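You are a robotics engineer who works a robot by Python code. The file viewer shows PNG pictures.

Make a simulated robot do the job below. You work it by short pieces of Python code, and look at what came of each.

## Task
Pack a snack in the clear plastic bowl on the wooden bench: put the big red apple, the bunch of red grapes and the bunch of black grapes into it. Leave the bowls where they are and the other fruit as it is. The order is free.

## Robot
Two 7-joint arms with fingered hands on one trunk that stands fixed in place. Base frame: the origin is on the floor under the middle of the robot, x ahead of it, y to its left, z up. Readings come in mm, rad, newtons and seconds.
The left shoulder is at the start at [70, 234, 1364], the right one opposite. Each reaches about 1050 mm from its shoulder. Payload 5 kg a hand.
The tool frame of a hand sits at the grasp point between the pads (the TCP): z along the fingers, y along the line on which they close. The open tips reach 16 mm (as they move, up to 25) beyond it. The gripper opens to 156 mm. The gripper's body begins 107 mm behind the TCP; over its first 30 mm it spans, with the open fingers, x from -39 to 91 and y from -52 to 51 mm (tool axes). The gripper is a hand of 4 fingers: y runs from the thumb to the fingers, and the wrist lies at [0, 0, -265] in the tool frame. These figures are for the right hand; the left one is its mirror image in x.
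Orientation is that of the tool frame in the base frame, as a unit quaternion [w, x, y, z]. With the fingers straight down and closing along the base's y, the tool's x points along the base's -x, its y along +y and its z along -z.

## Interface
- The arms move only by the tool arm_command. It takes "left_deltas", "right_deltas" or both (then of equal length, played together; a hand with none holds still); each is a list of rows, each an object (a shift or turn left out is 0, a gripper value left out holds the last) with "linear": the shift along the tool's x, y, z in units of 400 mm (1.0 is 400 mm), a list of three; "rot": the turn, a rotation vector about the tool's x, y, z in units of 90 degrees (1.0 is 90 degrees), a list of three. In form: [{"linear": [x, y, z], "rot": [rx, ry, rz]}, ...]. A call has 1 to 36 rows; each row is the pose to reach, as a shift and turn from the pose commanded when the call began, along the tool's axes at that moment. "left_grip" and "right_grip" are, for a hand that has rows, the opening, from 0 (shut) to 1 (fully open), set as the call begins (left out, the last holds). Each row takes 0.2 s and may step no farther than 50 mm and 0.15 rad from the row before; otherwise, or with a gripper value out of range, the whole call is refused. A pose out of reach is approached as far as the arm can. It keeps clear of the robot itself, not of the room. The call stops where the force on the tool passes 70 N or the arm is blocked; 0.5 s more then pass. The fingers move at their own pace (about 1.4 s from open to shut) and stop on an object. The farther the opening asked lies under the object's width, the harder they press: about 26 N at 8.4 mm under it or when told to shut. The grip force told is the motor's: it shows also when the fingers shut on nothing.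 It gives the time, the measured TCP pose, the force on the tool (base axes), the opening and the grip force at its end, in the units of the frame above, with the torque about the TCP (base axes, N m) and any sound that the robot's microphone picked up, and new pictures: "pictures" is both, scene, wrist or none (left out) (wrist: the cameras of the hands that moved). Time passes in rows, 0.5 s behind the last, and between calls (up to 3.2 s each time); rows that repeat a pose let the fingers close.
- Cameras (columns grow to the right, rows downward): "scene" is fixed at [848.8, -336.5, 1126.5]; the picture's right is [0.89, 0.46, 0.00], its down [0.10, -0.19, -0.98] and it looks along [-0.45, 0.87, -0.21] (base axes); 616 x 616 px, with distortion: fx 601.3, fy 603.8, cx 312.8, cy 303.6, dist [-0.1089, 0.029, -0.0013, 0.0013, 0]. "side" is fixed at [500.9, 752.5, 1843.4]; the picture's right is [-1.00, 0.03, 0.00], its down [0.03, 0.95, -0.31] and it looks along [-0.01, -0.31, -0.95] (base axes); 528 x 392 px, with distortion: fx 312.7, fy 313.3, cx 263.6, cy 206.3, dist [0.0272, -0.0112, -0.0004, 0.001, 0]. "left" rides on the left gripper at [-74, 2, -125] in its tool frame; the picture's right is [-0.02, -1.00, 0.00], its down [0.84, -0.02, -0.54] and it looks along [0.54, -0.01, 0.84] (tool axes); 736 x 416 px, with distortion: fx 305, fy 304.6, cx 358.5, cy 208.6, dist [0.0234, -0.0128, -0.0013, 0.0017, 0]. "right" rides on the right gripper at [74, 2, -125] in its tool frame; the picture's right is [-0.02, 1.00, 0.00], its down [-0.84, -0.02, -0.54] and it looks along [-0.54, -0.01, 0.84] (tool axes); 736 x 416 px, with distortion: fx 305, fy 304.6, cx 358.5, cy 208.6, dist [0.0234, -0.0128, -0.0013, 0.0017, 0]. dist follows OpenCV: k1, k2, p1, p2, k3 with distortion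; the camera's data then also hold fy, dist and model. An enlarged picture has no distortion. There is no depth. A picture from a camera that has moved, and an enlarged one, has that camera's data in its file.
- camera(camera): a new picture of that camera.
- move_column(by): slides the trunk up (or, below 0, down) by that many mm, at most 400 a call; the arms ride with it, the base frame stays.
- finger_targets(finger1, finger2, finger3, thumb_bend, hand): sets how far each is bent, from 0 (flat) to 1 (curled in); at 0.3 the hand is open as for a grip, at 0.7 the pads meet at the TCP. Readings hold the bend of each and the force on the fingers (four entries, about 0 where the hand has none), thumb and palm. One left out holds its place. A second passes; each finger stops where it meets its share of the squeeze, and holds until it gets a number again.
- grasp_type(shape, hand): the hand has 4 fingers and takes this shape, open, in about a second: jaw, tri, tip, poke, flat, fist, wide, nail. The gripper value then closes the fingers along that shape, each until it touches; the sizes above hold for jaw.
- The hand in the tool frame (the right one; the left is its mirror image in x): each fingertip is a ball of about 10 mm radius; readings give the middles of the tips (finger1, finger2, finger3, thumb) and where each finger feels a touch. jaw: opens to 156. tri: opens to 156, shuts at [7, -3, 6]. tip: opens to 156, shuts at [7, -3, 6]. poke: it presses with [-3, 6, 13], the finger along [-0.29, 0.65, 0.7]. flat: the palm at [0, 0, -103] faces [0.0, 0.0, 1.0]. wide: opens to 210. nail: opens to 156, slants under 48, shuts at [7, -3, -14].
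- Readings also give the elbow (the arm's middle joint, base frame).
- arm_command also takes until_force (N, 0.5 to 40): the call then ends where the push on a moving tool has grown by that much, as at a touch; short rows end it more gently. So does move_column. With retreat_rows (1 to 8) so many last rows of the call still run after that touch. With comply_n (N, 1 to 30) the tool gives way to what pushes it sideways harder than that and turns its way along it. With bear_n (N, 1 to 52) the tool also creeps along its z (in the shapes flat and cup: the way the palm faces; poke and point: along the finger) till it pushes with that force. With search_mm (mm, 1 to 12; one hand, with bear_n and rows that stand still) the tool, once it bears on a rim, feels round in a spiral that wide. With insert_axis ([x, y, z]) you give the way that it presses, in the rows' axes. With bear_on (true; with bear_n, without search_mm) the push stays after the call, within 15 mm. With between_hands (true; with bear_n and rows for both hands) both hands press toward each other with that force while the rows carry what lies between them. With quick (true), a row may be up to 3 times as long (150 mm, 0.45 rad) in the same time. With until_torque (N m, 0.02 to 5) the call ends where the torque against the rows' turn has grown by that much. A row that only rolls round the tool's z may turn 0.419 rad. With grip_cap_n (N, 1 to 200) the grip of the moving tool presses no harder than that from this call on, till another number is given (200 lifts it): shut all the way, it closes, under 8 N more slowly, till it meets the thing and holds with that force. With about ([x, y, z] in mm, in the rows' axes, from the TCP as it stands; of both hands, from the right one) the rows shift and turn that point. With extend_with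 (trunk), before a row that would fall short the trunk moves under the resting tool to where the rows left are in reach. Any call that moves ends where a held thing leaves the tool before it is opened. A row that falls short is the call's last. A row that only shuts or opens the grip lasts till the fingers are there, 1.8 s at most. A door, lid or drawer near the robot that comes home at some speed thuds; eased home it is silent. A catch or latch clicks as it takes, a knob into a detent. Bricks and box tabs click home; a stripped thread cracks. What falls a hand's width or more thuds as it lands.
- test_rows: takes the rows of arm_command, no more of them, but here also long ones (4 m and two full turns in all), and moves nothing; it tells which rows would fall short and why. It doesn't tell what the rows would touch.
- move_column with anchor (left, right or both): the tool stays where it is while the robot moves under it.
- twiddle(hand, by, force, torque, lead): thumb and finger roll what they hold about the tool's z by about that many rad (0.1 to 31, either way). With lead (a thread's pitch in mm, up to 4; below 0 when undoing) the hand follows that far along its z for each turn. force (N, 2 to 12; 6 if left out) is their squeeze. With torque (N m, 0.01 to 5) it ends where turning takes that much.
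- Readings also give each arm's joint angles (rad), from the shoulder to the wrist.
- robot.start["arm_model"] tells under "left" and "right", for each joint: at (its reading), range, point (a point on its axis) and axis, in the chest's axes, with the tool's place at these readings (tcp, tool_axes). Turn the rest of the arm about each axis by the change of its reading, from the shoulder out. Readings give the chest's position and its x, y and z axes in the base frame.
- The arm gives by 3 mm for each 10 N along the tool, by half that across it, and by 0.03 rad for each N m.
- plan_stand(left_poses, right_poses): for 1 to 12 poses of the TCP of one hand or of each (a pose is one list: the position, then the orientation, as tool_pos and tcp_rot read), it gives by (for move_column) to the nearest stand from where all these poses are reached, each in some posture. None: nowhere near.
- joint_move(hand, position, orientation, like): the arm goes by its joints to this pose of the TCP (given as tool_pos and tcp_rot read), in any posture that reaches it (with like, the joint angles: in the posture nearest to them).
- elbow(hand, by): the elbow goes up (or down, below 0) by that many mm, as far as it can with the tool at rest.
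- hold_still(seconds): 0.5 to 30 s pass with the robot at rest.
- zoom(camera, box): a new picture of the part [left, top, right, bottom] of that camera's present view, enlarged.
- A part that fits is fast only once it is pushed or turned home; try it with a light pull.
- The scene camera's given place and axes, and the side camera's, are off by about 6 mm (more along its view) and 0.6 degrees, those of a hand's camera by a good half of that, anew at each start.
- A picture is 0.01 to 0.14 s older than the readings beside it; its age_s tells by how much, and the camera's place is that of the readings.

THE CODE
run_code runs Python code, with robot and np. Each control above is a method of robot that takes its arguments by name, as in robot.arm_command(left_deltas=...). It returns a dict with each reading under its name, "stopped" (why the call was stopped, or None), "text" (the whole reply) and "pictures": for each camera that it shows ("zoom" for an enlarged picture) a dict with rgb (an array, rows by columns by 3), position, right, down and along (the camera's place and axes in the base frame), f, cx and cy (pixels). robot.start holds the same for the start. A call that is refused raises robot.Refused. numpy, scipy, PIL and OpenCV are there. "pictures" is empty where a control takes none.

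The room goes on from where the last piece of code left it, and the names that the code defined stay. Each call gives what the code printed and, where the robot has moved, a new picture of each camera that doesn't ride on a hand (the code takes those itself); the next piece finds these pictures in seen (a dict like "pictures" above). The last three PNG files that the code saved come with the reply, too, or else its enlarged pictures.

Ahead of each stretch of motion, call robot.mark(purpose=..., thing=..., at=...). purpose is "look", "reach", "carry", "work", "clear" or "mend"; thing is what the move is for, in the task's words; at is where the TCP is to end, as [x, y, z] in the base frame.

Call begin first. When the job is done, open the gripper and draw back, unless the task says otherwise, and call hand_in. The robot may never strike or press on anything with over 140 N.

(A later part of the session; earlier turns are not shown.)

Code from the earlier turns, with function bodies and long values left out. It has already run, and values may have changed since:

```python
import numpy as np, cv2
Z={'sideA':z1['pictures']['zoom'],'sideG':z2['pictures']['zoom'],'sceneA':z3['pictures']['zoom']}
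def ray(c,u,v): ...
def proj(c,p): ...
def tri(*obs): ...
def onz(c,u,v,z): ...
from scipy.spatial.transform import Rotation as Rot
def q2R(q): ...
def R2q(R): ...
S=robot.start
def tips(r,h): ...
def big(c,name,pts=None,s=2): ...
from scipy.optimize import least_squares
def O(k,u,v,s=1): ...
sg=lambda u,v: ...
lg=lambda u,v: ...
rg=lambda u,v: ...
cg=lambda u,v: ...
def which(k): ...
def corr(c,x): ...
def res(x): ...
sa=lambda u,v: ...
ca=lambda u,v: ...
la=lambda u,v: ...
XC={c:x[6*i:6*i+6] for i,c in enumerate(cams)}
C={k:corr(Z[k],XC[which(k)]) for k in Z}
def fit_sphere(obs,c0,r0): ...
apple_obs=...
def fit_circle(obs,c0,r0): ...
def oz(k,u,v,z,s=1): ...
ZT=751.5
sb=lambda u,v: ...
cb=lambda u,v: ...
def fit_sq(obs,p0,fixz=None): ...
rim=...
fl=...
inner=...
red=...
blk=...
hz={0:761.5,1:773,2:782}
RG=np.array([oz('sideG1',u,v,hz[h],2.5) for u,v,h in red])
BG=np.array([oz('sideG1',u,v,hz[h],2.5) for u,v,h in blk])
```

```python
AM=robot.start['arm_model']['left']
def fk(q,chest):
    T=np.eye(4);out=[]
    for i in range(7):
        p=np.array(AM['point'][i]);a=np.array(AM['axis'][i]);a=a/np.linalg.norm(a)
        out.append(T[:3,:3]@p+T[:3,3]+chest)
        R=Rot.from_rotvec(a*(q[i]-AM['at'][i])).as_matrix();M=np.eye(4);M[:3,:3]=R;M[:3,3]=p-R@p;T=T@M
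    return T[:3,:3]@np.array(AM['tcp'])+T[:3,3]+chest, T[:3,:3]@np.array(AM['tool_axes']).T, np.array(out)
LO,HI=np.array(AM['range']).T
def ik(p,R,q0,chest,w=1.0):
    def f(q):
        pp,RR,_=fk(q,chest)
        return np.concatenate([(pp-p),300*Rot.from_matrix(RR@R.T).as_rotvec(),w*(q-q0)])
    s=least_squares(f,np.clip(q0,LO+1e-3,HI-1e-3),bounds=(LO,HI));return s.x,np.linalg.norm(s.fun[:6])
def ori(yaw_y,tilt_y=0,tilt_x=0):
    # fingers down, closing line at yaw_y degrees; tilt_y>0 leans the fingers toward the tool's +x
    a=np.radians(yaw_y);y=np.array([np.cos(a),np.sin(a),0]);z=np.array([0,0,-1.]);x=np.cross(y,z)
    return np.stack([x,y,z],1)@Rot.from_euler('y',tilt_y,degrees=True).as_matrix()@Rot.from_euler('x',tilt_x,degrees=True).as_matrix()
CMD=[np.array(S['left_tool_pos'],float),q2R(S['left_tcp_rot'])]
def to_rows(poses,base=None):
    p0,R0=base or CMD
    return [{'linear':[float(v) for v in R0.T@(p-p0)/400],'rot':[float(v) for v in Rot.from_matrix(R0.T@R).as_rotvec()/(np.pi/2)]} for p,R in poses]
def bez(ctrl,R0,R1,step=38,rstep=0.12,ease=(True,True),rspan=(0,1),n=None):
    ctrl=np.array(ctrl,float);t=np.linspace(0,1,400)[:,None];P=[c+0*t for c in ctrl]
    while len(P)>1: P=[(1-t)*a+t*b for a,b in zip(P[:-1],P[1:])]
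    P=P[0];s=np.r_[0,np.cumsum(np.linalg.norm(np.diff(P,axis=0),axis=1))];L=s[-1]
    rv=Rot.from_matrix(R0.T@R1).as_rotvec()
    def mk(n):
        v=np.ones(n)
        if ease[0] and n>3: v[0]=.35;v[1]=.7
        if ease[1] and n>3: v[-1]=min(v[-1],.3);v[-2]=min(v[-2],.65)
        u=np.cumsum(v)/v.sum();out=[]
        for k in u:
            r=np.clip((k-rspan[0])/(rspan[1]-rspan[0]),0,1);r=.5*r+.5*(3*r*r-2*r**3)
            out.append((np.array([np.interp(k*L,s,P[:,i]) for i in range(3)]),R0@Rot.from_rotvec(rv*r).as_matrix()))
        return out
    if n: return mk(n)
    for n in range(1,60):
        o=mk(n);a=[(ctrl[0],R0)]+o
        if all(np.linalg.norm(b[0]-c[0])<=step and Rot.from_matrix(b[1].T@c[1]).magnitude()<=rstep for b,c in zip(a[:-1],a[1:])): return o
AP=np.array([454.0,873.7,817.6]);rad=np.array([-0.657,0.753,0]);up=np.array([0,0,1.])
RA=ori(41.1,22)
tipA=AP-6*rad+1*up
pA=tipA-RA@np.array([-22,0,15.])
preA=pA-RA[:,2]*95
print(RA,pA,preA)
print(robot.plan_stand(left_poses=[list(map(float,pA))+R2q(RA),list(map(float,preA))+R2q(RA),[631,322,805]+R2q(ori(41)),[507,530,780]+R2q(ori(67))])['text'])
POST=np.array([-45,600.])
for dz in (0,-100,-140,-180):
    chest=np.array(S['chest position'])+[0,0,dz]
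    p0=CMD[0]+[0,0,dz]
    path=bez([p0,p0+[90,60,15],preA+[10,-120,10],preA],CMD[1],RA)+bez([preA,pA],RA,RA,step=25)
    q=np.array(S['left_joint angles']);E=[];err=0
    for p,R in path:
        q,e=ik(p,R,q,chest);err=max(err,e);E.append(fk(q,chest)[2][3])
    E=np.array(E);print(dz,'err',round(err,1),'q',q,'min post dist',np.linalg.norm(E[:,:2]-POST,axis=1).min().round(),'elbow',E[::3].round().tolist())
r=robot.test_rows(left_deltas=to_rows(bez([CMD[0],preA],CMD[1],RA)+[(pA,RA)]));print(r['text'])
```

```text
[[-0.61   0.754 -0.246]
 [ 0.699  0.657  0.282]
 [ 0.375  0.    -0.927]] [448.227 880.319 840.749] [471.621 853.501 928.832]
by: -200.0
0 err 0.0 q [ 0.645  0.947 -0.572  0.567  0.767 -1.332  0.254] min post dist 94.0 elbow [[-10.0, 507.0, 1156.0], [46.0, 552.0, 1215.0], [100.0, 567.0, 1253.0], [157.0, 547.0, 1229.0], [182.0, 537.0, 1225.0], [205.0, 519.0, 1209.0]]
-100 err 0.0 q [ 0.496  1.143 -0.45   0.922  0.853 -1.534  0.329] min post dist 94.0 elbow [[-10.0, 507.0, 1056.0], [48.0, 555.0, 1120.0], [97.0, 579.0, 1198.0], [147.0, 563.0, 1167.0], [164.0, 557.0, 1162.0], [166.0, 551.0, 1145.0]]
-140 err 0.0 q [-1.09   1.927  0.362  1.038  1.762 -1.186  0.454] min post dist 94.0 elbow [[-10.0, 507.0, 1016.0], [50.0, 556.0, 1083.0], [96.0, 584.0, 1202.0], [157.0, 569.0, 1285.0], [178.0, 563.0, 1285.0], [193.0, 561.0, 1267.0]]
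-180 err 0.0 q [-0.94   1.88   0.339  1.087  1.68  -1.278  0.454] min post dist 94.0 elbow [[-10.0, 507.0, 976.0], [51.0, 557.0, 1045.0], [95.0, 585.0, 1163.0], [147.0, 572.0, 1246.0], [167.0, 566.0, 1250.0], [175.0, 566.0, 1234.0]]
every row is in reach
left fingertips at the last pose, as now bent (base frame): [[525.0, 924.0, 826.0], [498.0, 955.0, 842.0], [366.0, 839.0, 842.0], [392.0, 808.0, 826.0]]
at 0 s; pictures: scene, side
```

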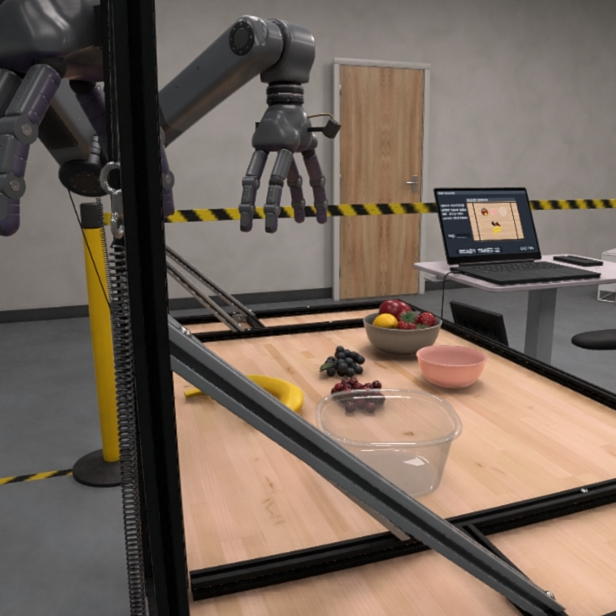

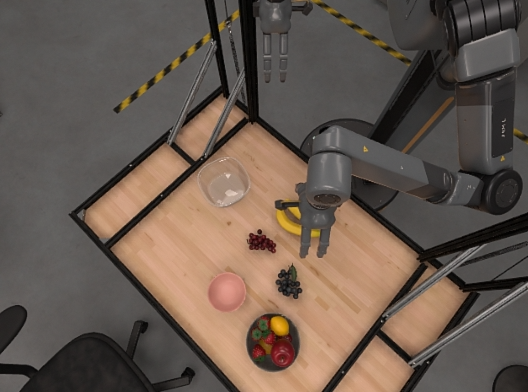

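```python
chest=np.array(S['chest position'])
PC=np.array([[-31,589],[-26,601],[-45,575]])
def sim(path,q=None,chest=chest,verbose=True):
    q=np.array(S['left_joint angles'] if q is None else q);E=[];err=0;Q=[]
    for p,R in path:
        q,e=ik(p,R,q,chest);err=max(err,e);E.append(fk(q,chest)[2][3]);Q.append(q)
    E=np.array(E);d=np.min([np.linalg.norm(E[:,:2]-c,axis=1) for c in PC],0)
    if verbose: print('n',len(path),'err',round(err,1),'q',q,'\n post d',d.round())
    return q,E
p0=CMD[0]
for c1,c2 in [([90,60,-10],[10,-120,30]),([150,0,-20],[30,-120,30]),([200,0,-30],[40,-100,40]),([160,30,-60],[40,-100,40])]:
    sim(bez([p0,p0+c1,preA+c2,preA],CMD[1],RA))
RB=8.8
def grip_eval(G,c,yaw,ztip=765.0,open_y=60):
    R=ori(yaw);L=(G-np.array([c[0],c[1],0]))@R
    zz=G[:,2];out=[]
    for sx in(-22,22):
        for sy in(1,-1):
            dz=np.minimum(0,zz-ztip);dx=L[:,0]-sx
            h=(RB+10)**2-dx**2-dz**2;ok=h>0
            if not ok.any(): return None
            y=np.where(ok,sy*L[:,1]+np.sqrt(np.maximum(h,0)),-99);i=y.argmax()
            # sliding freedom: normal of first touch
            out.append((y[i],-dx[i]/(RB+10),i))
    return out
for nm,G in(('red',RG),('black',BG)):
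    m=G.mean(0);best=[]
    for yaw in range(0,180,5):
        R=ori(yaw)
        for ox in range(-12,13,3):
            c=m[:2]+ox*R[:2,0];sc=[]
            for e in(-2,0,2):
                o=grip_eval(G,c+e*R[:2,0],yaw)
                if o is None: sc.append(9);continue
                sc.append(np.mean([a[1]**2 for a in o])*2+abs(sum(a[1] for a in o))/4+(abs(o[0][0]-o[2][0])+abs(o[1][0]-o[3][0]))/80+max(o[0][0]+o[1][0],o[2][0]+o[3][0])/100)
            best.append((np.mean(sc),yaw,ox,c))
    best.sort(key=lambda a:a[0])
    for b in best[:8]: print(nm,round(b[0],2),b[1],b[2],b[3].round(1),[(round(a[0]),round(a[1],2),int(a[2])) for a in grip_eval(G,b[3],b[1])])
```

```text
n 12 err 0.0 q [ 0.518  1.091 -0.455  0.939  0.809 -1.556  0.374] 
 post d [ 77.  74.  77.  85.  97. 112. 131. 150. 170. 191. 207. 216.]
n 13 err 0.0 q [ 0.523  1.1   -0.475  0.941  0.825 -1.551  0.38 ] 
 post d [ 77.  78.  87. 102. 117. 133. 147. 160. 172. 185. 198. 209. 215.]
n 14 err 0.0 q [ 0.529  1.107 -0.493  0.943  0.839 -1.547  0.385] 
 post d [ 77.  78.  88. 108. 129. 149. 163. 174. 183. 190. 196. 204. 210. 214.]
n 13 err 0.0 q [ 0.524  1.1   -0.476  0.941  0.826 -1.551  0.38 ] 
 post d [ 77.  76.  84. 100. 119. 139. 156. 171. 183. 193. 204. 211. 215.]
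red 1.15 80 -12 [518.5 528.4] [(39, np.float64(-0.07), 20), (40, np.float64(0.3), 1), (34, np.float64(0.16), 17), (38, np.float64(0.26), 4)]
red 1.31 85 -12 [518.7 529.4] [(36, np.float64(0.02), 20), (44, np.float64(0.19), 1), (34, np.float64(0.23), 17), (38, np.float64(0.17), 4)]
red 1.37 85 -9 [515.7 529.7] [(37, np.float64(-0.23), 19), (43, np.float64(0.35), 1), (33, np.float64(0.39), 17), (37, np.float64(0.33), 4)]
red 1.45 45 -12 [515.2 522. ] [(39, np.float64(-0.18), 6), (44, np.float64(-0.03), 0), (38, np.float64(0.6), 18), (40, np.float64(0.05), 9)]
red 1.46 40 -12 [514.4 521.2] [(41, np.float64(-0.28), 6), (41, np.float64(0.08), 0), (42, np.float64(0.84), 19), (40, np.float64(0.15), 9)]
red 1.47 90 -9 [515.7 530.4] [(35, np.float64(-0.15), 19), (47, np.float64(0.22), 1), (33, np.float64(0.47), 17), (37, np.float64(0.24), 4)]
red 1.48 90 -6 [512.7 530.4] [(35, np.float64(0.01), 19), (46, np.float64(0.38), 1), (37, np.float64(-0.72), 13), (36, np.float64(0.4), 4)]
red 1.49 75 -12 [518.3 527.3] [(41, np.float64(-0.17), 20), (44, np.float64(-0.95), 0), (34, np.float64(0.09), 17), (38, np.float64(0.36), 4)]
black 1.07 30 -6 [424.8 670.5] [(41, np.float64(-0.12), 5), (47, np.float64(0.24), 3), (43, np.float64(0.03), 19), (47, np.float64(0.13), 9)]
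black 1.13 35 -6 [425.2 670.8] [(39, np.float64(-0.01), 5), (51, np.float64(0.1), 3), (44, np.float64(0.15), 19), (46, np.float64(-0.01), 9)]
black 1.17 35 -9 [427.  668.3] [(39, np.float64(-0.17), 5), (51, np.float64(-0.06), 3), (44, np.float64(-0.01), 19), (46, np.float64(-0.17), 9)]
black 1.22 30 -9 [426.3 667.9] [(41, np.float64(-0.28), 5), (48, np.float64(0.08), 3), (43, np.float64(0.75), 12), (48, np.float64(-0.03), 9)]
black 1.24 40 -6 [425.6 671.1] [(37, np.float64(0.08), 5), (53, np.float64(-0.05), 3), (44, np.float64(0.27), 19), (45, np.float64(-0.13), 9)]
black 1.29 30 -3 [423.3 673.1] [(42, np.float64(0.04), 5), (46, np.float64(0.4), 3), (42, np.float64(0.19), 19), (47, np.float64(0.29), 9)]
black 1.31 40 -9 [427.6 668.8] [(37, np.float64(-0.08), 5), (53, np.float64(-0.21), 3), (45, np.float64(0.11), 19), (44, np.float64(-0.29), 9)]
black 1.32 35 -3 [423.5 673.3] [(39, np.float64(0.15), 5), (50, np.float64(0.26), 3), (43, np.float64(0.31), 19), (46, np.float64(0.15), 9)]
at 0 s; pictures: none, as the robot has not moved
```

```python
def show(r):
    print('stopped',r['stopped'],'t',r['time_s'])
    for k in('tool_pos','contact_force','wrist_torque','width','grip_force','bend','finger forces','fingertips','joint angles','elbow'): print(' ',k,r['left_'+k])
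    print('  chest',r['chest position'],'right',r['right_tool_pos'],r['right_contact_force'])
    for l in r['text'].split('\n'):
        if any(w in l.lower() for w in('sound','touch','thud','short','heard')): print('  >>',l)
def go(path,grip=None,pictures='none',**kw):
    if grip is not None: kw['left_grip']=float(grip)
    r=robot.arm_command(left_deltas=to_rows(path),pictures=pictures,**kw)
    if r['stopped']: CMD[0]=np.array(r['left_tool_pos'],float);CMD[1]=q2R(r['left_tcp_rot'])
    else: CMD[0]=path[-1][0].copy();CMD[1]=path[-1][1].copy()
    show(r)
    print('  pose err',(np.array(r['left_tool_pos'])-path[-1][0]).round(1),np.degrees(Rot.from_matrix(q2R(r['left_tcp_rot'])@path[-1][1].T).as_rotvec()).round(2))
    return r
L=lambda p:[round(float(v),1) for v in p]
robot.mark(purpose='reach',thing='big red apple',at=L(pA))
path=bez([p0,p0+[160,-5,-25],preA+[30,-110,35],preA],CMD[1],RA)
r=go(path,grip=0.54,pictures='wrist')
W1=r['pictures']['left'];r1=r
big(W1,'a.png',[AP,tipA+52*RA[:,1],tipA-52*RA[:,1]]+list(tips(r,'left')),2)
```

```text
stopped None t 3.1
  tool_pos [469.2, 854.0, 928.5]
  contact_force [-0.2, 0.0, 0.2]
  wrist_torque [0.02, -0.06, 0.05]
  width 84.3
  grip_force 0.1
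  bend [0.49, 0.49, 0.49, 0.49]
  finger forces [0.0, 0.0, 0.0, 0.1, 0.1, 0.0]
  fingertips [[-21.9, 51.7, 6.1], [22.4, 50.9, 6.0], [22.6, -51.0, 5.2], [-21.8, -51.7, 6.6]]
  joint angles [0.511, 1.129, -0.504, 0.965, 0.869, -1.543, 0.4]
  elbow [175.4, 544.8, 1236.4]
  chest [-1.5, 0.2, 1364.7] right [451.7, 31.1, 1097.6] [-0.3, 0.3, 0.1]
  pose err [-2.4  0.5 -0.3] [-0.17  0.1   0.19]
at 3 s; pictures: scene, side, a.png
```

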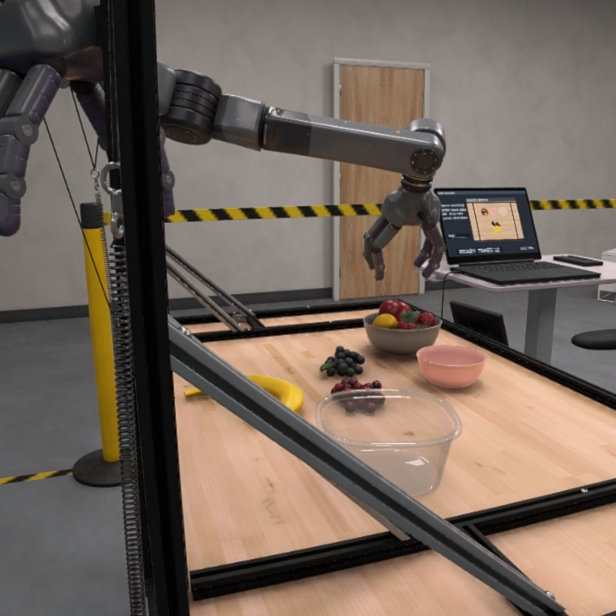

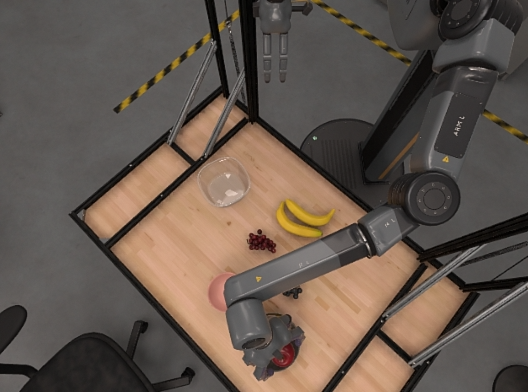

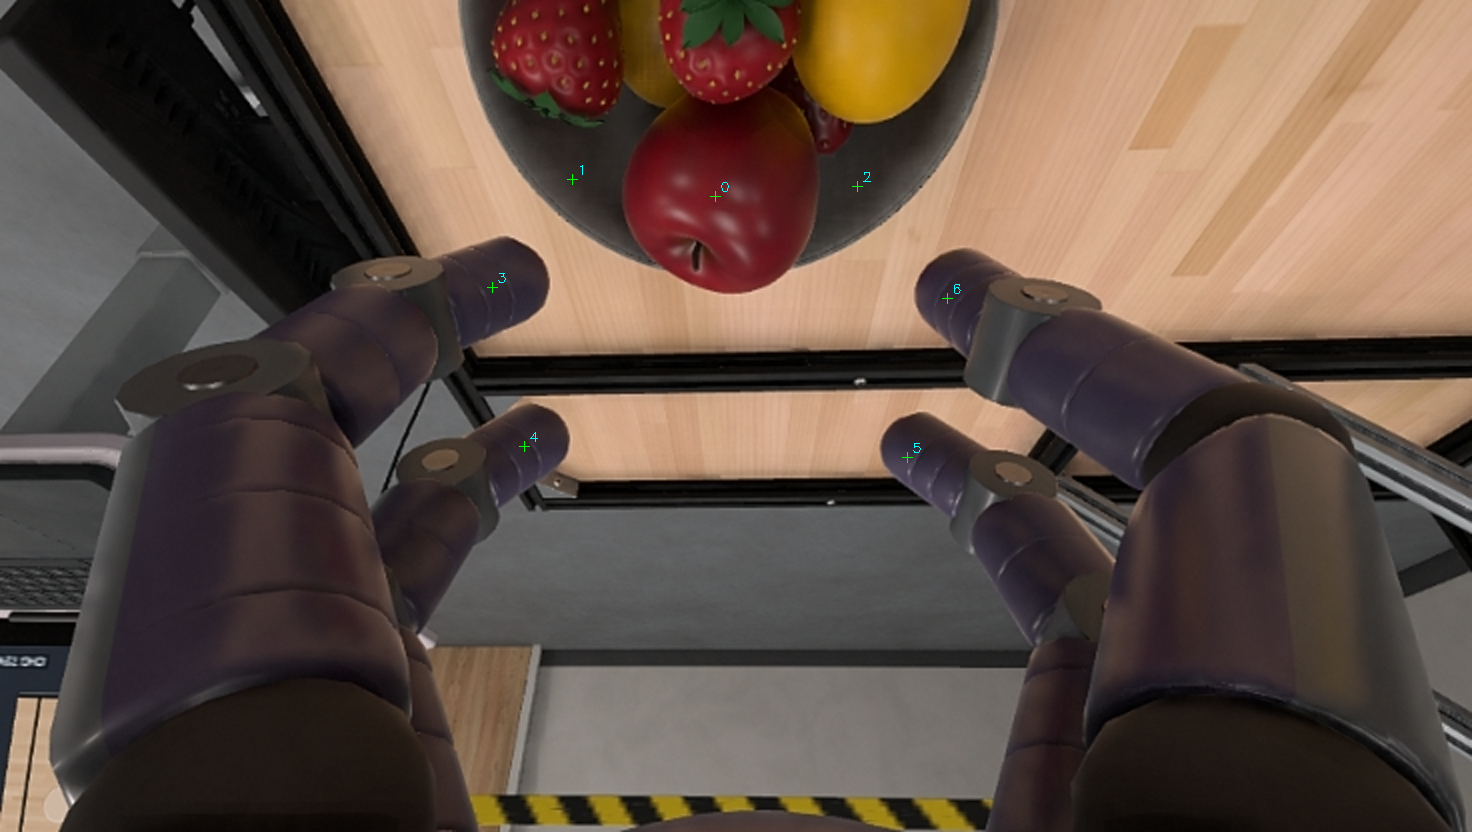

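```python
R0l=q2R(S['left_tcp_rot'])
def hcorr(c,r):
    Rn=q2R(r['left_tcp_rot']);M=Rn@R0l.T
    return corr(c,np.r_[M@XC['left'][:3],M@XC['left'][3:]])
def zoomc(cam,box,r=None):
    c=robot.zoom(camera=cam,box=box)['pictures']['zoom']
    return hcorr(c,r) if cam=='left' else corr(c,XC[cam])
T1=tips(r1,'left')
C['l1']=zoomc('left',[210,0,530,240],r1)
C['s1']=zoomc('scene',[340,190,490,340])
C['d1']=zoomc('side',[225,305,320,391])
th=np.linspace(0,2*np.pi,24,endpoint=False)
rimpts=np.stack([481.5+81.9*np.cos(th),842.2+81.9*np.sin(th),819.9+0*th],1)
big(C['l1'],'a.png',list(T1)+[AP]+list(rimpts),2);big(C['s1'],'b.png',list(T1)+[AP],2);big(C['d1'],'c.png',list(T1)+[AP],2.5)
```

```text
at 3 s; pictures: a.png, b.png, c.png
```

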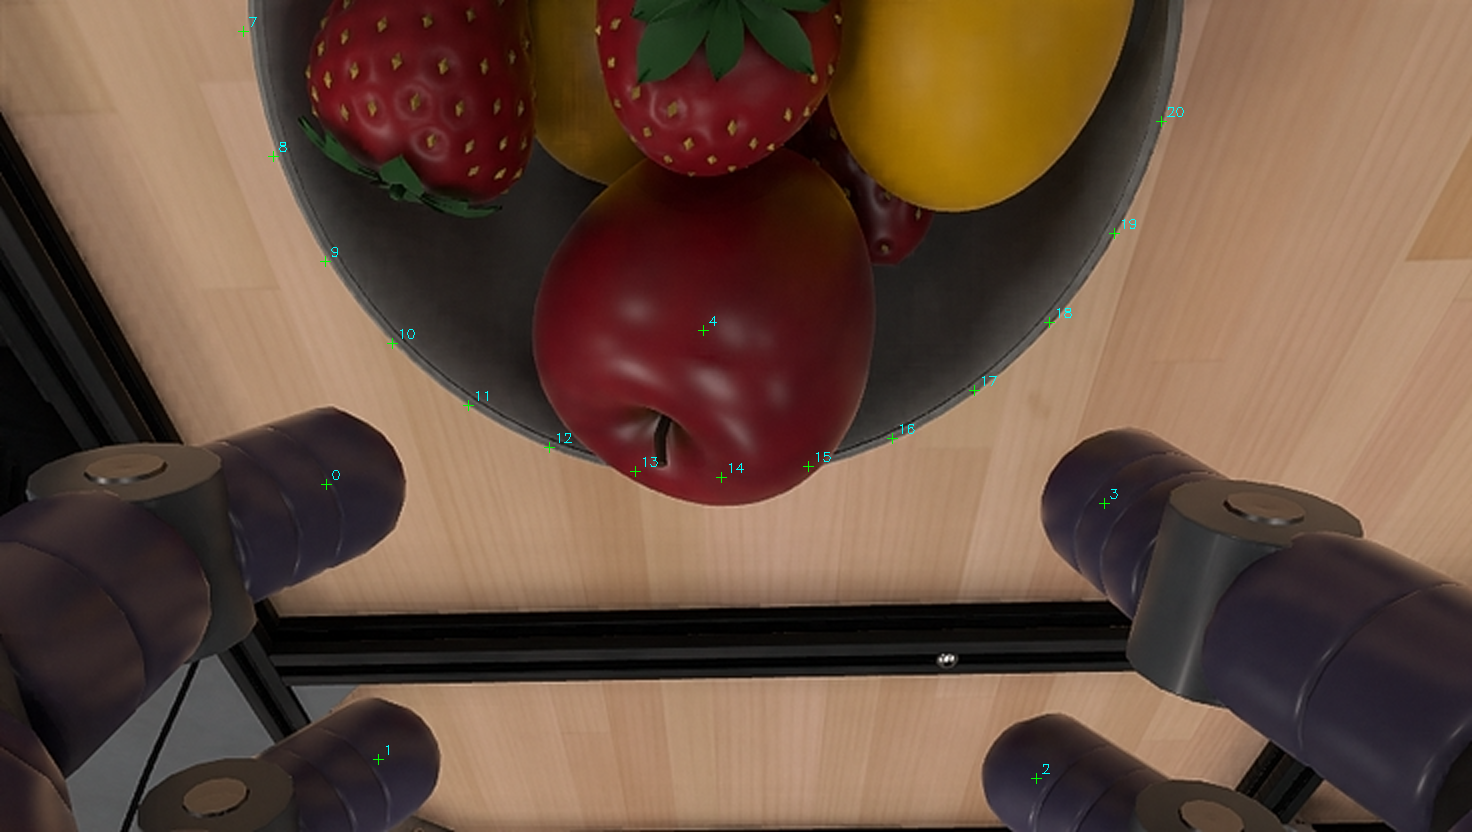

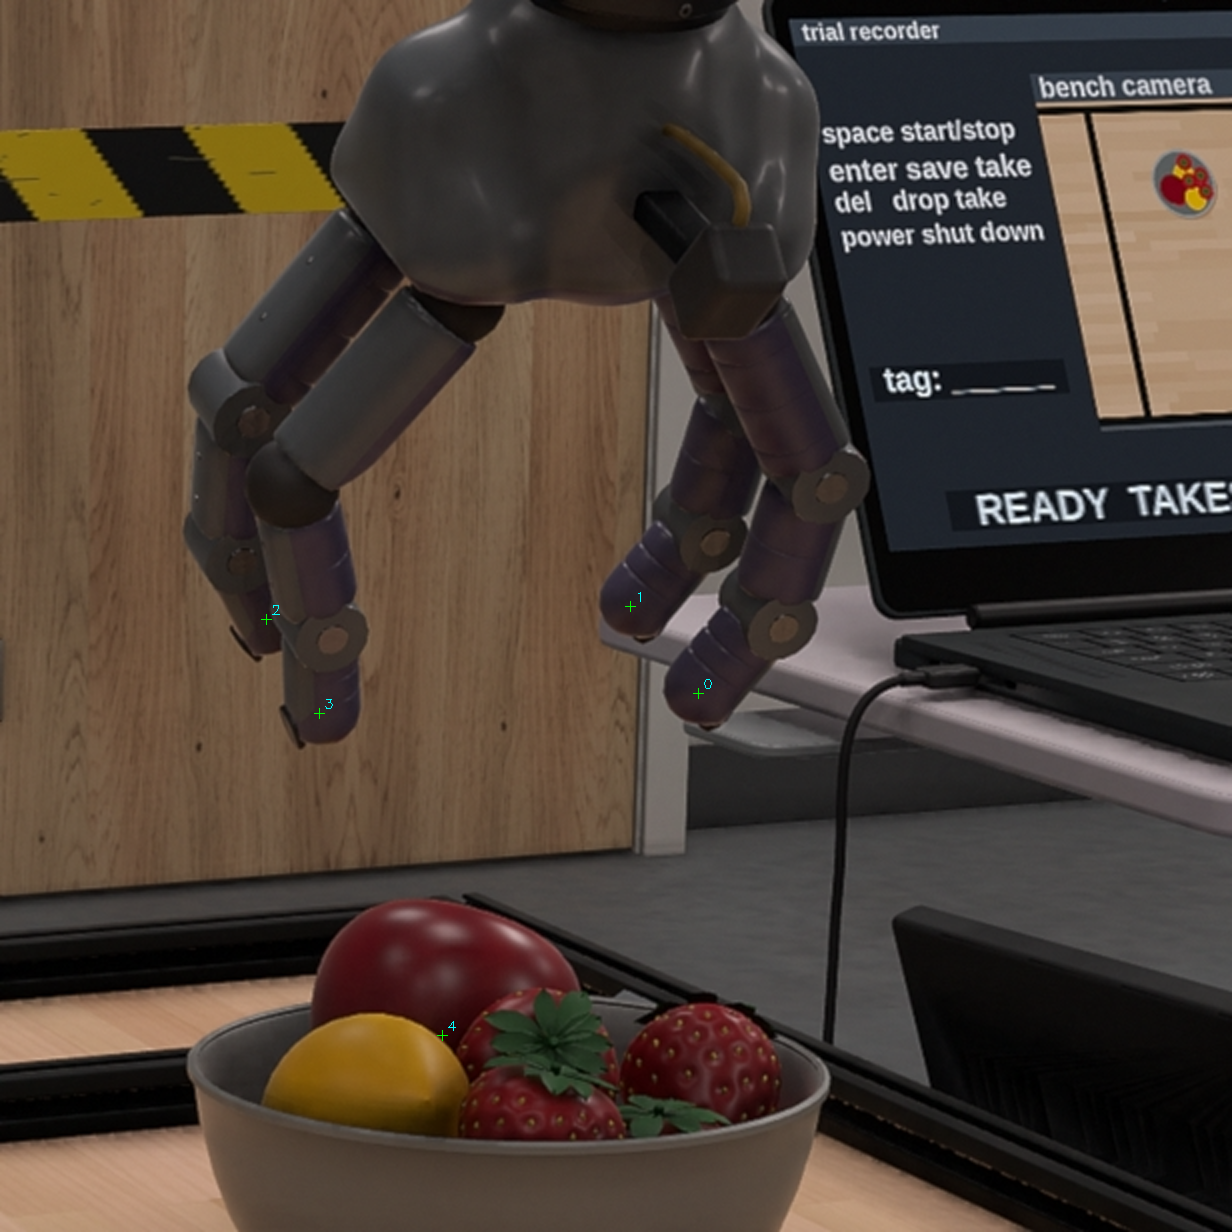

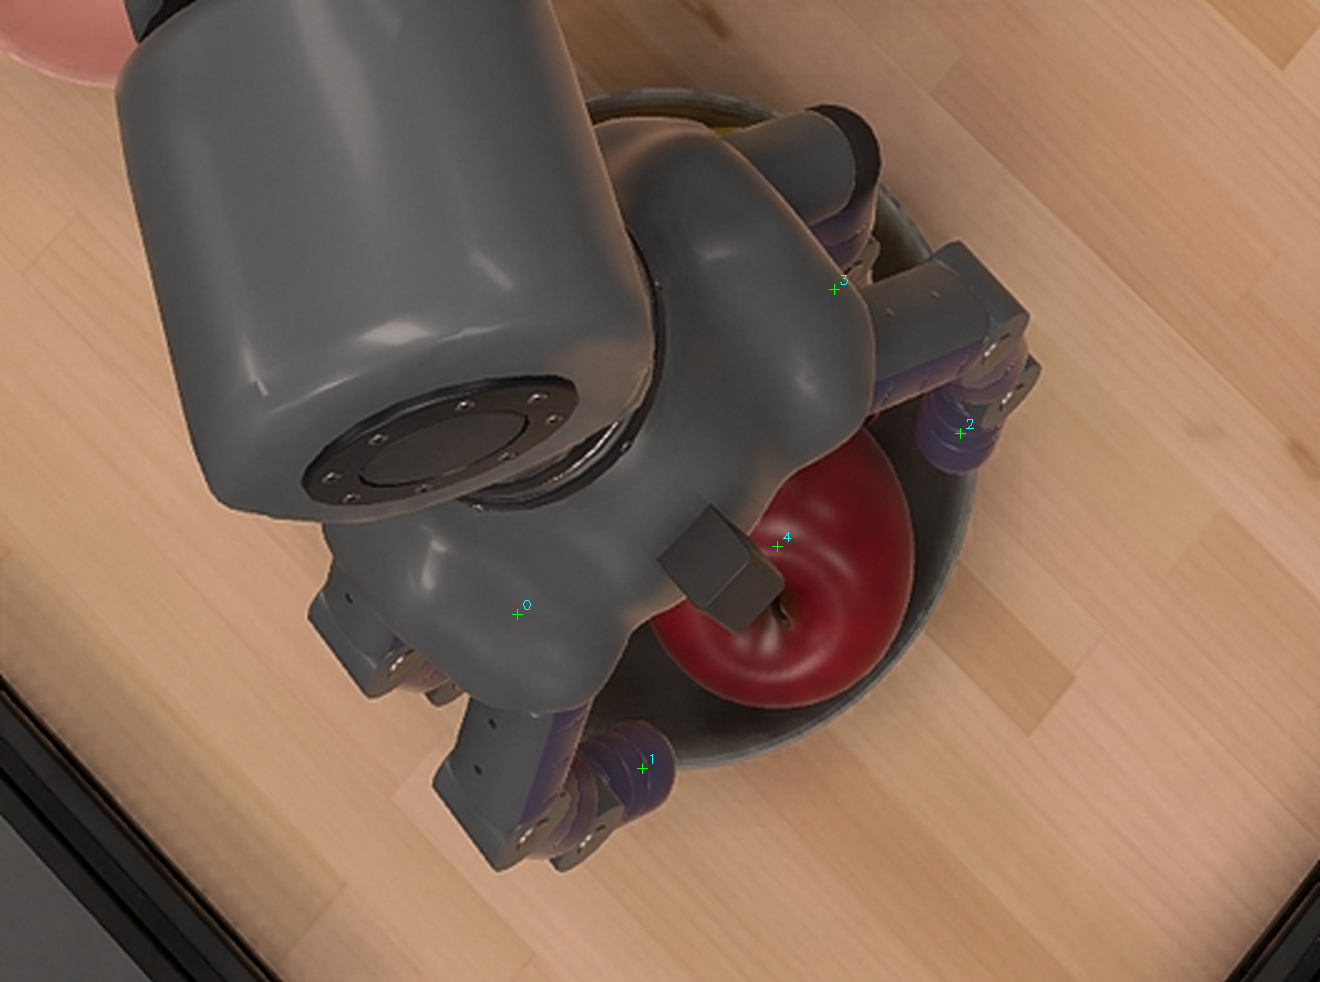

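```python
pT=np.array(r1['left_tool_pos']);RT=q2R(r1['left_tcp_rot'])
def ontool(c,u,v,xx,s,p=pT,R=RT):
    o,d=ray(c,(u+.5)/s-.5,(v+.5)/s-.5);o=R.T@(o-p);d=R.T@d
    return (o+d*(xx-o[0])/d[0]).round(1)
print('f1 DIP',ontool(C['s1'],781,626,-34,2),ontool(C['l1'],125,467,-34,2),'PIP',ontool(C['s1'],830,487,-35,2))
print('th DIP',ontool(C['s1'],332,638,-34,2),ontool(C['l1'],1263,508,-34,2),'PIP',ontool(C['s1'],291,485,-22,2))
print('f3 DIP',ontool(C['s1'],240,563,10,2),'PIP',ontool(C['s1'],253,421,9,2))
print('f2 DIP',ontool(C['s1'],716,541,10,2),'base th',ontool(C['s1'],470,305,-22,2))
l1=lambda u,v:O('l1',u,v,2)
ap2=apple_obs+[l1(*p) for p in [(533,330),(550,255),(600,190),(820,168),(860,225),(875,310),(860,395),(810,470),(725,506),(630,472),(555,405)]]
print(fit_sphere(ap2,AP,37))
print('tangential edges',[ontool(C['l1'],u,v,(RT.T@(AP-pT))[0],2) for u,v in [(533,330),(875,310)]],RT.T@(AP-pT))
print('straw far calyx',tri((C['sideA2'],478/2.5,738/2.5),(C['l1'],398/2,185/2)),'leaf',tri((C['sideA2'],560/2.5,703/2.5),(C['l1'],500/2,208/2)),tri((C['sideA2'],383/2.5,748/2.5),(C['l1'],302/2,120/2)))
print('low straw seed',tri((C['sideA2'],897/2.5,460/2.5),(C['l1'],884/2,248/2)))
print('lemon end',tri((C['sideA2'],880/2.5,380/2.5),(C['l1'],960/2,211/2)))
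```

```text
f1 DIP [-34.   63.6 -20.5] [-34.   62.  -22.2] PIP [-35.   67.2 -60.7]
th DIP [-34.  -57.6 -23. ] [-34.  -55.  -25.6] PIP [-22.  -70.1 -59.6]
f3 DIP [ 10.  -66.2 -19.4] PIP [  9.  -69.5 -60.5]
f2 DIP [ 10.   64.7 -20.1] base th [ -22.   -32.2 -107.1]
(array([453.8, 873.1, 817.8,  36.6]), array([ 1. ,  0.1, -2.6, -1.7,  0. ,  0.6,  0.6,  1.1,  1.2, -0.7, -1.3,
       -1.9, -0.1, -1.8,  0.1,  1.6,  0.4, -1.7,  0.4,  2. ,  0.9,  0.1,
       -1.4, -1.9,  0.3,  3.1,  0.5, -0.7, -1.9,  2.1,  1.4, -0.2, -0.1,
        1.2,  1.3, -2.1, -0. ]))
tangential edges [array([-18.4,  38.4, 108.1]), array([-18.4, -38.8, 136.6])] [-18.406   1.942 112.14 ]
straw far calyx (array([519.9, 888. , 821.7]), [0.4, 0.4]) leaf (array([502.4, 882.4, 815.6]), [1.2, 1.2]) (array([538.9, 889.2, 821.6]), [0.6, 0.6])
low straw seed (array([430.7, 840.6, 800.2]), [0.2, 0.2])
lemon end (array([433.7, 822.3, 814.3]), [1.9, 1.9])
at 3 s; pictures: none, as the robot has not moved
```

```python
AP=np.array([453.8,873.1,817.8])
CMD[0]=np.array(r1['left_tool_pos'],float);CMD[1]=q2R(r1['left_tcp_rot'])
tipA=AP-7.5*rad+0.5*up
pA=tipA-RA@np.array([-22,0,6.])
robot.mark(purpose='reach',thing='big red apple',at=L(pA))
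s=np.array([.10,.28,.48,.66,.80,.89,.95,.985,1.0])
c0=CMD[0].copy()
path=[(c0+(pA-c0)*k,RA) for k in s]
r=go(path,pictures='wrist');r2=r
C['l2']=zoomc('left',[180,60,560,300],r);C['s2']=zoomc('scene',[350,250,470,370])
big(C['l2'],'a.png',list(tips(r,'left'))+[AP],2);big(C['s2'],'b.png',list(tips(r,'left'))+[AP],1.5)
print(tips(r,'left'))
```

```text
stopped None t 5.3
  tool_pos [448.4, 880.1, 830.8]
  contact_force [0.0, 0.8, 0.2]
  wrist_torque [0.0, -0.01, 0.01]
  width 84.3
  grip_force 0.0
  bend [0.49, 0.49, 0.49, 0.49]
  finger forces [0.0, 0.0, 0.0, 0.0, 0.1, 0.0]
  fingertips [[-21.9, 51.7, 6.1], [22.4, 50.9, 6.0], [22.6, -51.0, 5.2], [-21.8, -51.7, 6.6]]
  joint angles [0.651, 0.942, -0.613, 0.548, 0.796, -1.307, 0.253]
  elbow [224.3, 507.1, 1201.9]
  chest [-1.4, 0.2, 1364.6] right [451.8, 31.1, 1097.6] [0.1, -0.1, 0.5]
  pose err [ 1.6 -1.  -1.3] [-0.02  0.09 -0.35]
[[499.308 900.191 816.856]
 [471.939 930.763 833.573]
 [394.82  864.16  834.532]
 [420.793 832.907 816.574]]
at 5 s; pictures: scene, side, a.png, b.png
```

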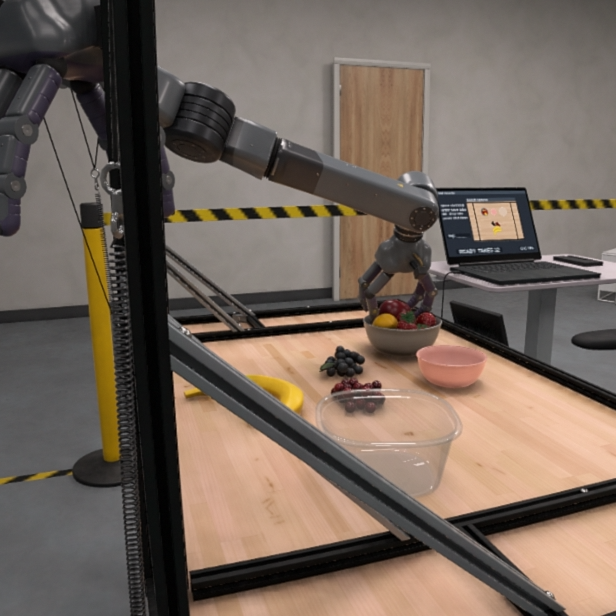

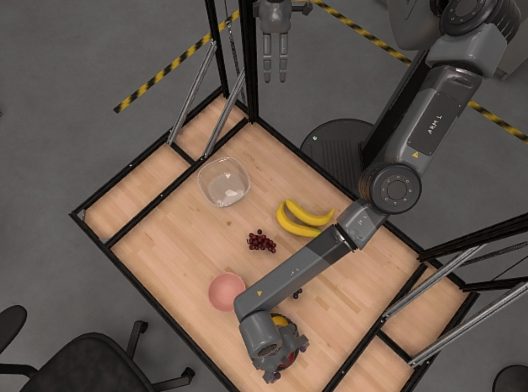

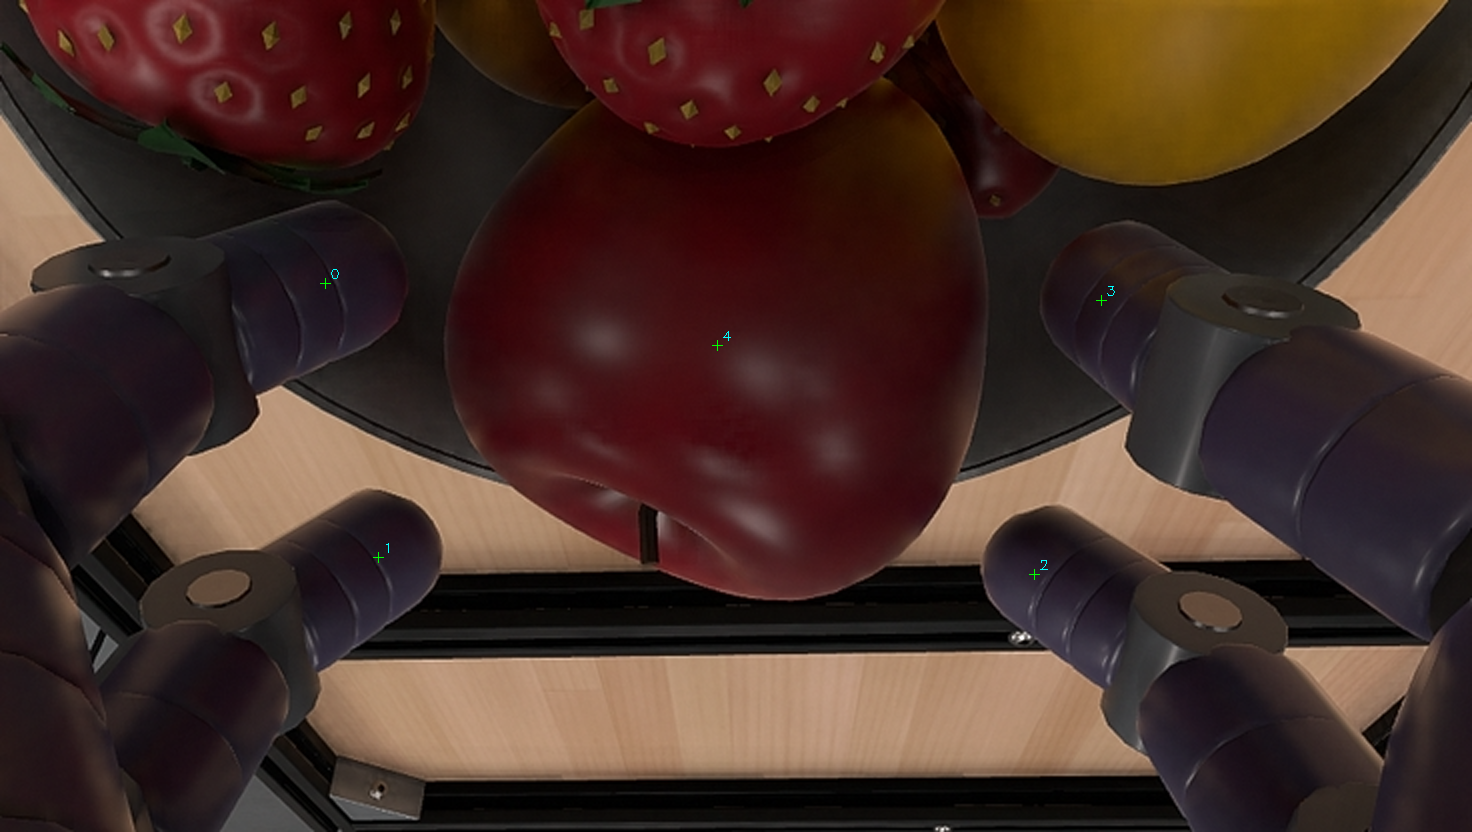

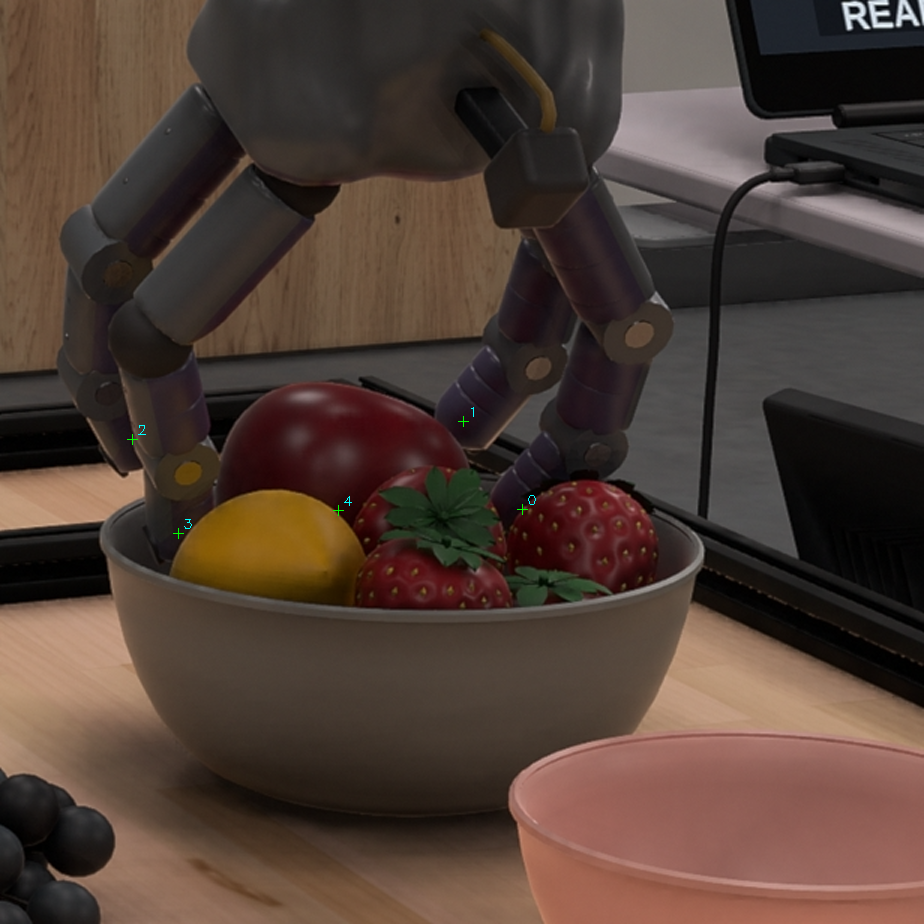

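```python
r=go([(CMD[0].copy(),CMD[1].copy())],grip=0.0,grip_cap_n=15,pictures='wrist');r3=r
print(r['text'])
C['l3']=zoomc('left',[180,20,560,300],r);C['s3']=zoomc('scene',[350,250,470,370])
big(C['l3'],'a.png',list(tips(r,'left'))+[AP],2);big(C['s3'],'b.png',list(tips(r,'left'))+[AP],1.5)
```

```text
stopped None t 6.6
  tool_pos [448.6, 879.9, 831.1]
  contact_force [-0.8, 0.1, -0.1]
  wrist_torque [-0.01, 0.0, -0.03]
  width 60.9
  grip_force 0.0
  bend [0.53, 0.56, 0.56, 0.54]
  finger forces [0.7, 0.0, 0.0, 0.0, 0.8, 0.0]
  fingertips [[-22.4, 43.6, 6.0], [22.2, 36.1, 5.9], [21.9, -36.1, 5.9], [-21.6, -43.2, 6.8]]
  joint angles [0.651, 0.944, -0.613, 0.55, 0.796, -1.307, 0.253]
  elbow [224.3, 507.1, 1201.9]
  chest [-1.5, 0.1, 1364.7] right [451.7, 31.1, 1097.7] [0.5, 0.3, -0.9]
  >> left_touch: [[-20.1, 34.8, 5.9], -, -, [-21.1, -33.5, 7.3]]
  pose err [ 1.8 -1.2 -1. ] [-0.06 -0.05 -0.21]
time_s: 6.6
left_tool_pos: [448.6, 879.9, 831.1]
left_tcp_rot: [-0.173, 0.408, 0.893, 0.079]
left_contact_force: [-0.8, 0.1, -0.1]
left_mean force: [-0.04, -0.11, 0.05]
left_wrist_torque: [-0.01, 0.0, -0.03]
left_width: 60.9
left_grip_force: 0.0
left_shape: jaw
left_bend: [0.53, 0.56, 0.56, 0.54]
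left_finger forces: [0.7, 0.0, 0.0, 0.0, 0.8, 0.0]
left_fingertips: [[-22.4, 43.6, 6.0], [22.2, 36.1, 5.9], [21.9, -36.1, 5.9], [-21.6, -43.2, 6.8]]
left_touch: [[-20.1, 34.8, 5.9], -, -, [-21.1, -33.5, 7.3]]
left_joint angles: [0.651, 0.944, -0.613, 0.55, 0.796, -1.307, 0.253]
left_elbow: [224.3, 507.1, 1201.9]
right_tool_pos: [451.7, 31.1, 1097.7]
right_tcp_rot: [0.0, 0.0, 1.0, 0.0]
right_contact_force: [0.5, 0.3, -0.9]
right_mean force: [0.11, -0.19, 0.18]
right_wrist_torque: [0.02, -0.01, -0.02]
right_width: 155.9
right_grip_force: 0.0
right_shape: jaw
right_bend: [0.3, 0.3, 0.3, 0.3]
right_finger forces: [0.1, 0.1, 0.1, 0.0, 0.0, 0.0]
right_fingertips: [[22.1, 86.8, 6.3], [-22.4, 87.3, 6.3], [-22.3, -87.7, 6.1], [21.9, -86.9, 5.8]]
right_joint angles: [0.983, 0.442, -1.115, 2.213, 1.223, -2.009, 0.0]
right_elbow: [353.2, -355.8, 1195.0]
left joints allow a turn about the tool's z of: [3.316, -2.793]
trunk travel left (down, up): [-750.0, 190.0]
chest position: [-1.5, 0.1, 1364.7]
chest axes: [[1.0, 0.0, -0.0002], [0.0, 1.0, -0.0003], [0.0002, 0.0003, 1.0]]
at 7 s; pictures: scene, side, a.png, b.png
```

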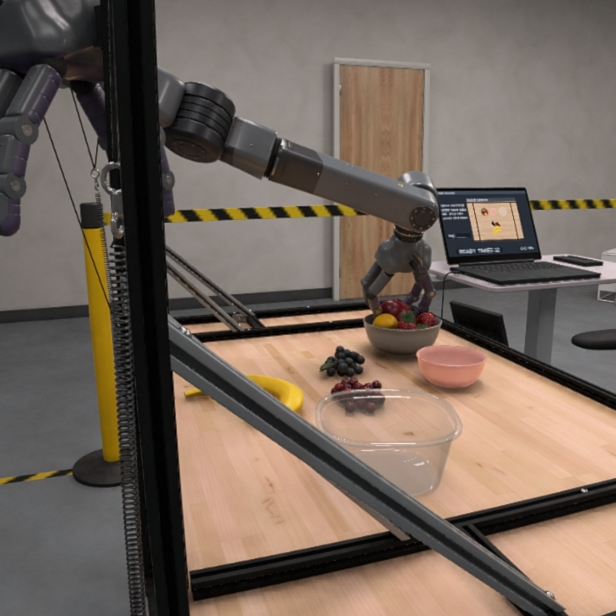

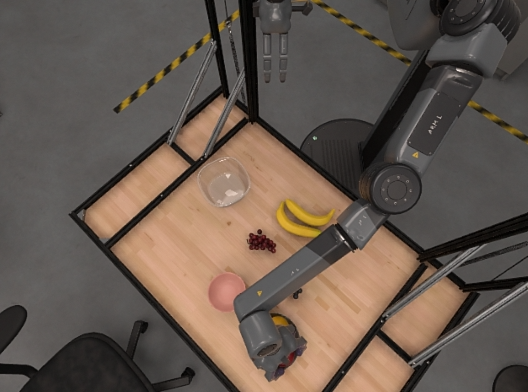

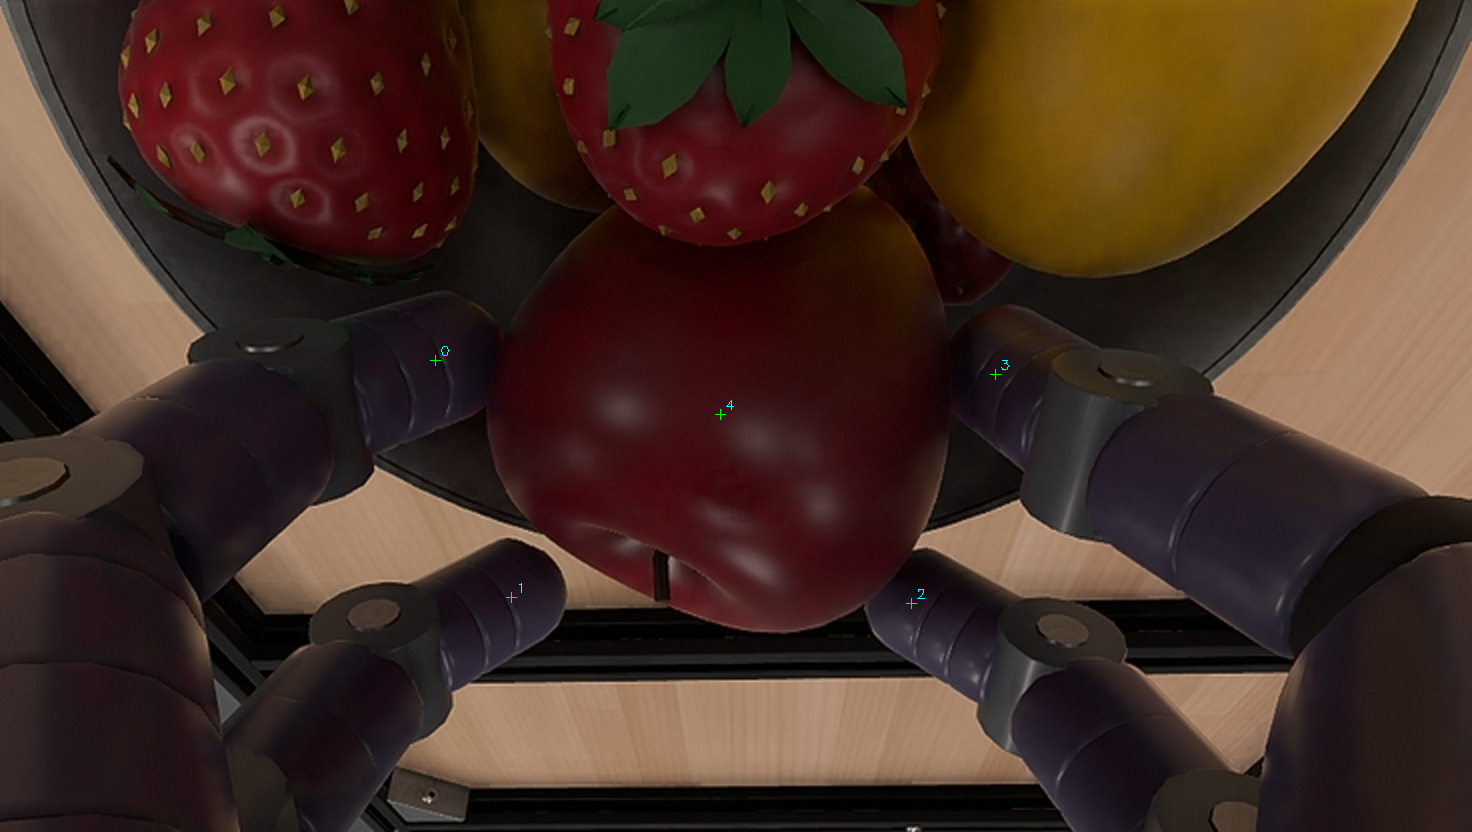

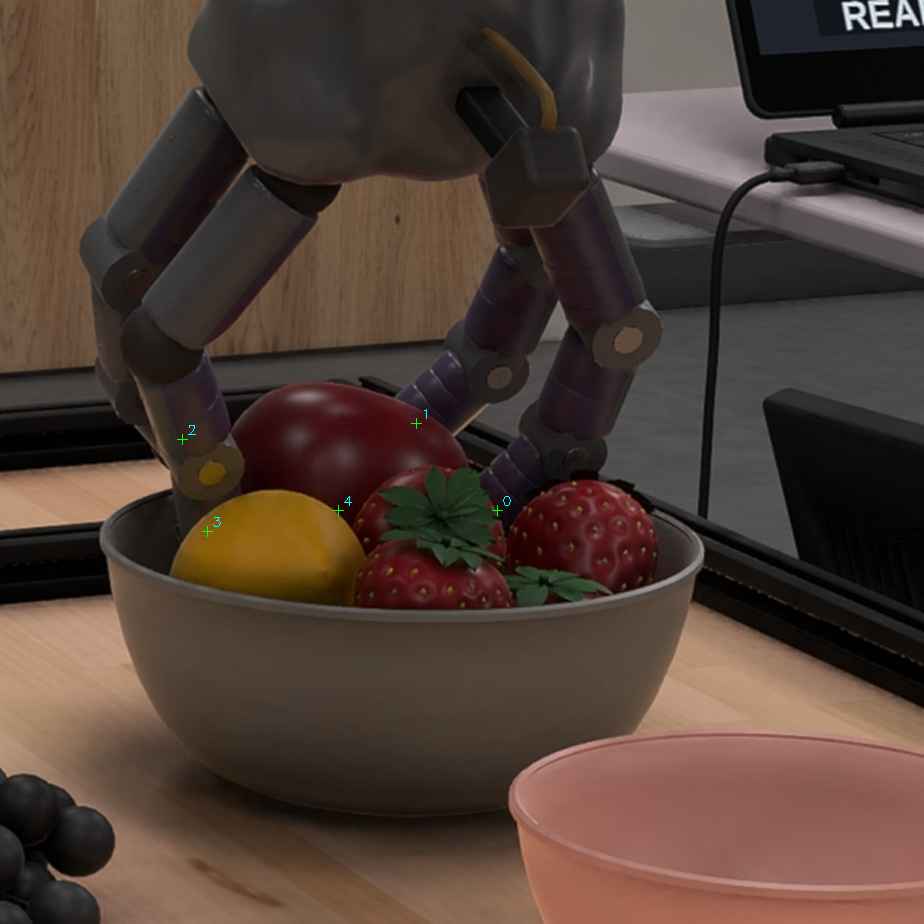

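```python
r=robot.hold_still(seconds=0.5);show(r);r3=r
C['l3']=zoomc('left',[180,20,560,300],r)
big(C['l3'],'a.png',list(tips(r,'left'))+[AP],2)
```

```text
stopped None t 7.1
  tool_pos [448.6, 879.9, 831.1]
  contact_force [0.8, 0.8, -0.5]
  wrist_torque [-0.03, 0.01, 0.02]
  width 56.1
  grip_force 0.1
  bend [0.53, 0.6, 0.6, 0.54]
  finger forces [0.7, 0.3, 0.4, 0.0, 0.8, 0.0]
  fingertips [[-22.4, 43.6, 6.0], [21.0, 29.4, 6.5], [21.5, -29.1, 6.2], [-21.6, -43.2, 6.8]]
  joint angles [0.651, 0.944, -0.613, 0.55, 0.796, -1.307, 0.253]
  elbow [224.3, 507.1, 1201.9]
  chest [-1.5, 0.1, 1364.7] right [451.7, 31.1, 1097.7] [-0.8, -0.2, 0.3]
  >> left_touch: [[-19.7, 35.0, 5.6], [16.6, 22.9, 9.3], [15.9, -22.5, 5.1], [-20.7, -33.4, 8.5]]
at 7 s; pictures: scene, side, a.png
```

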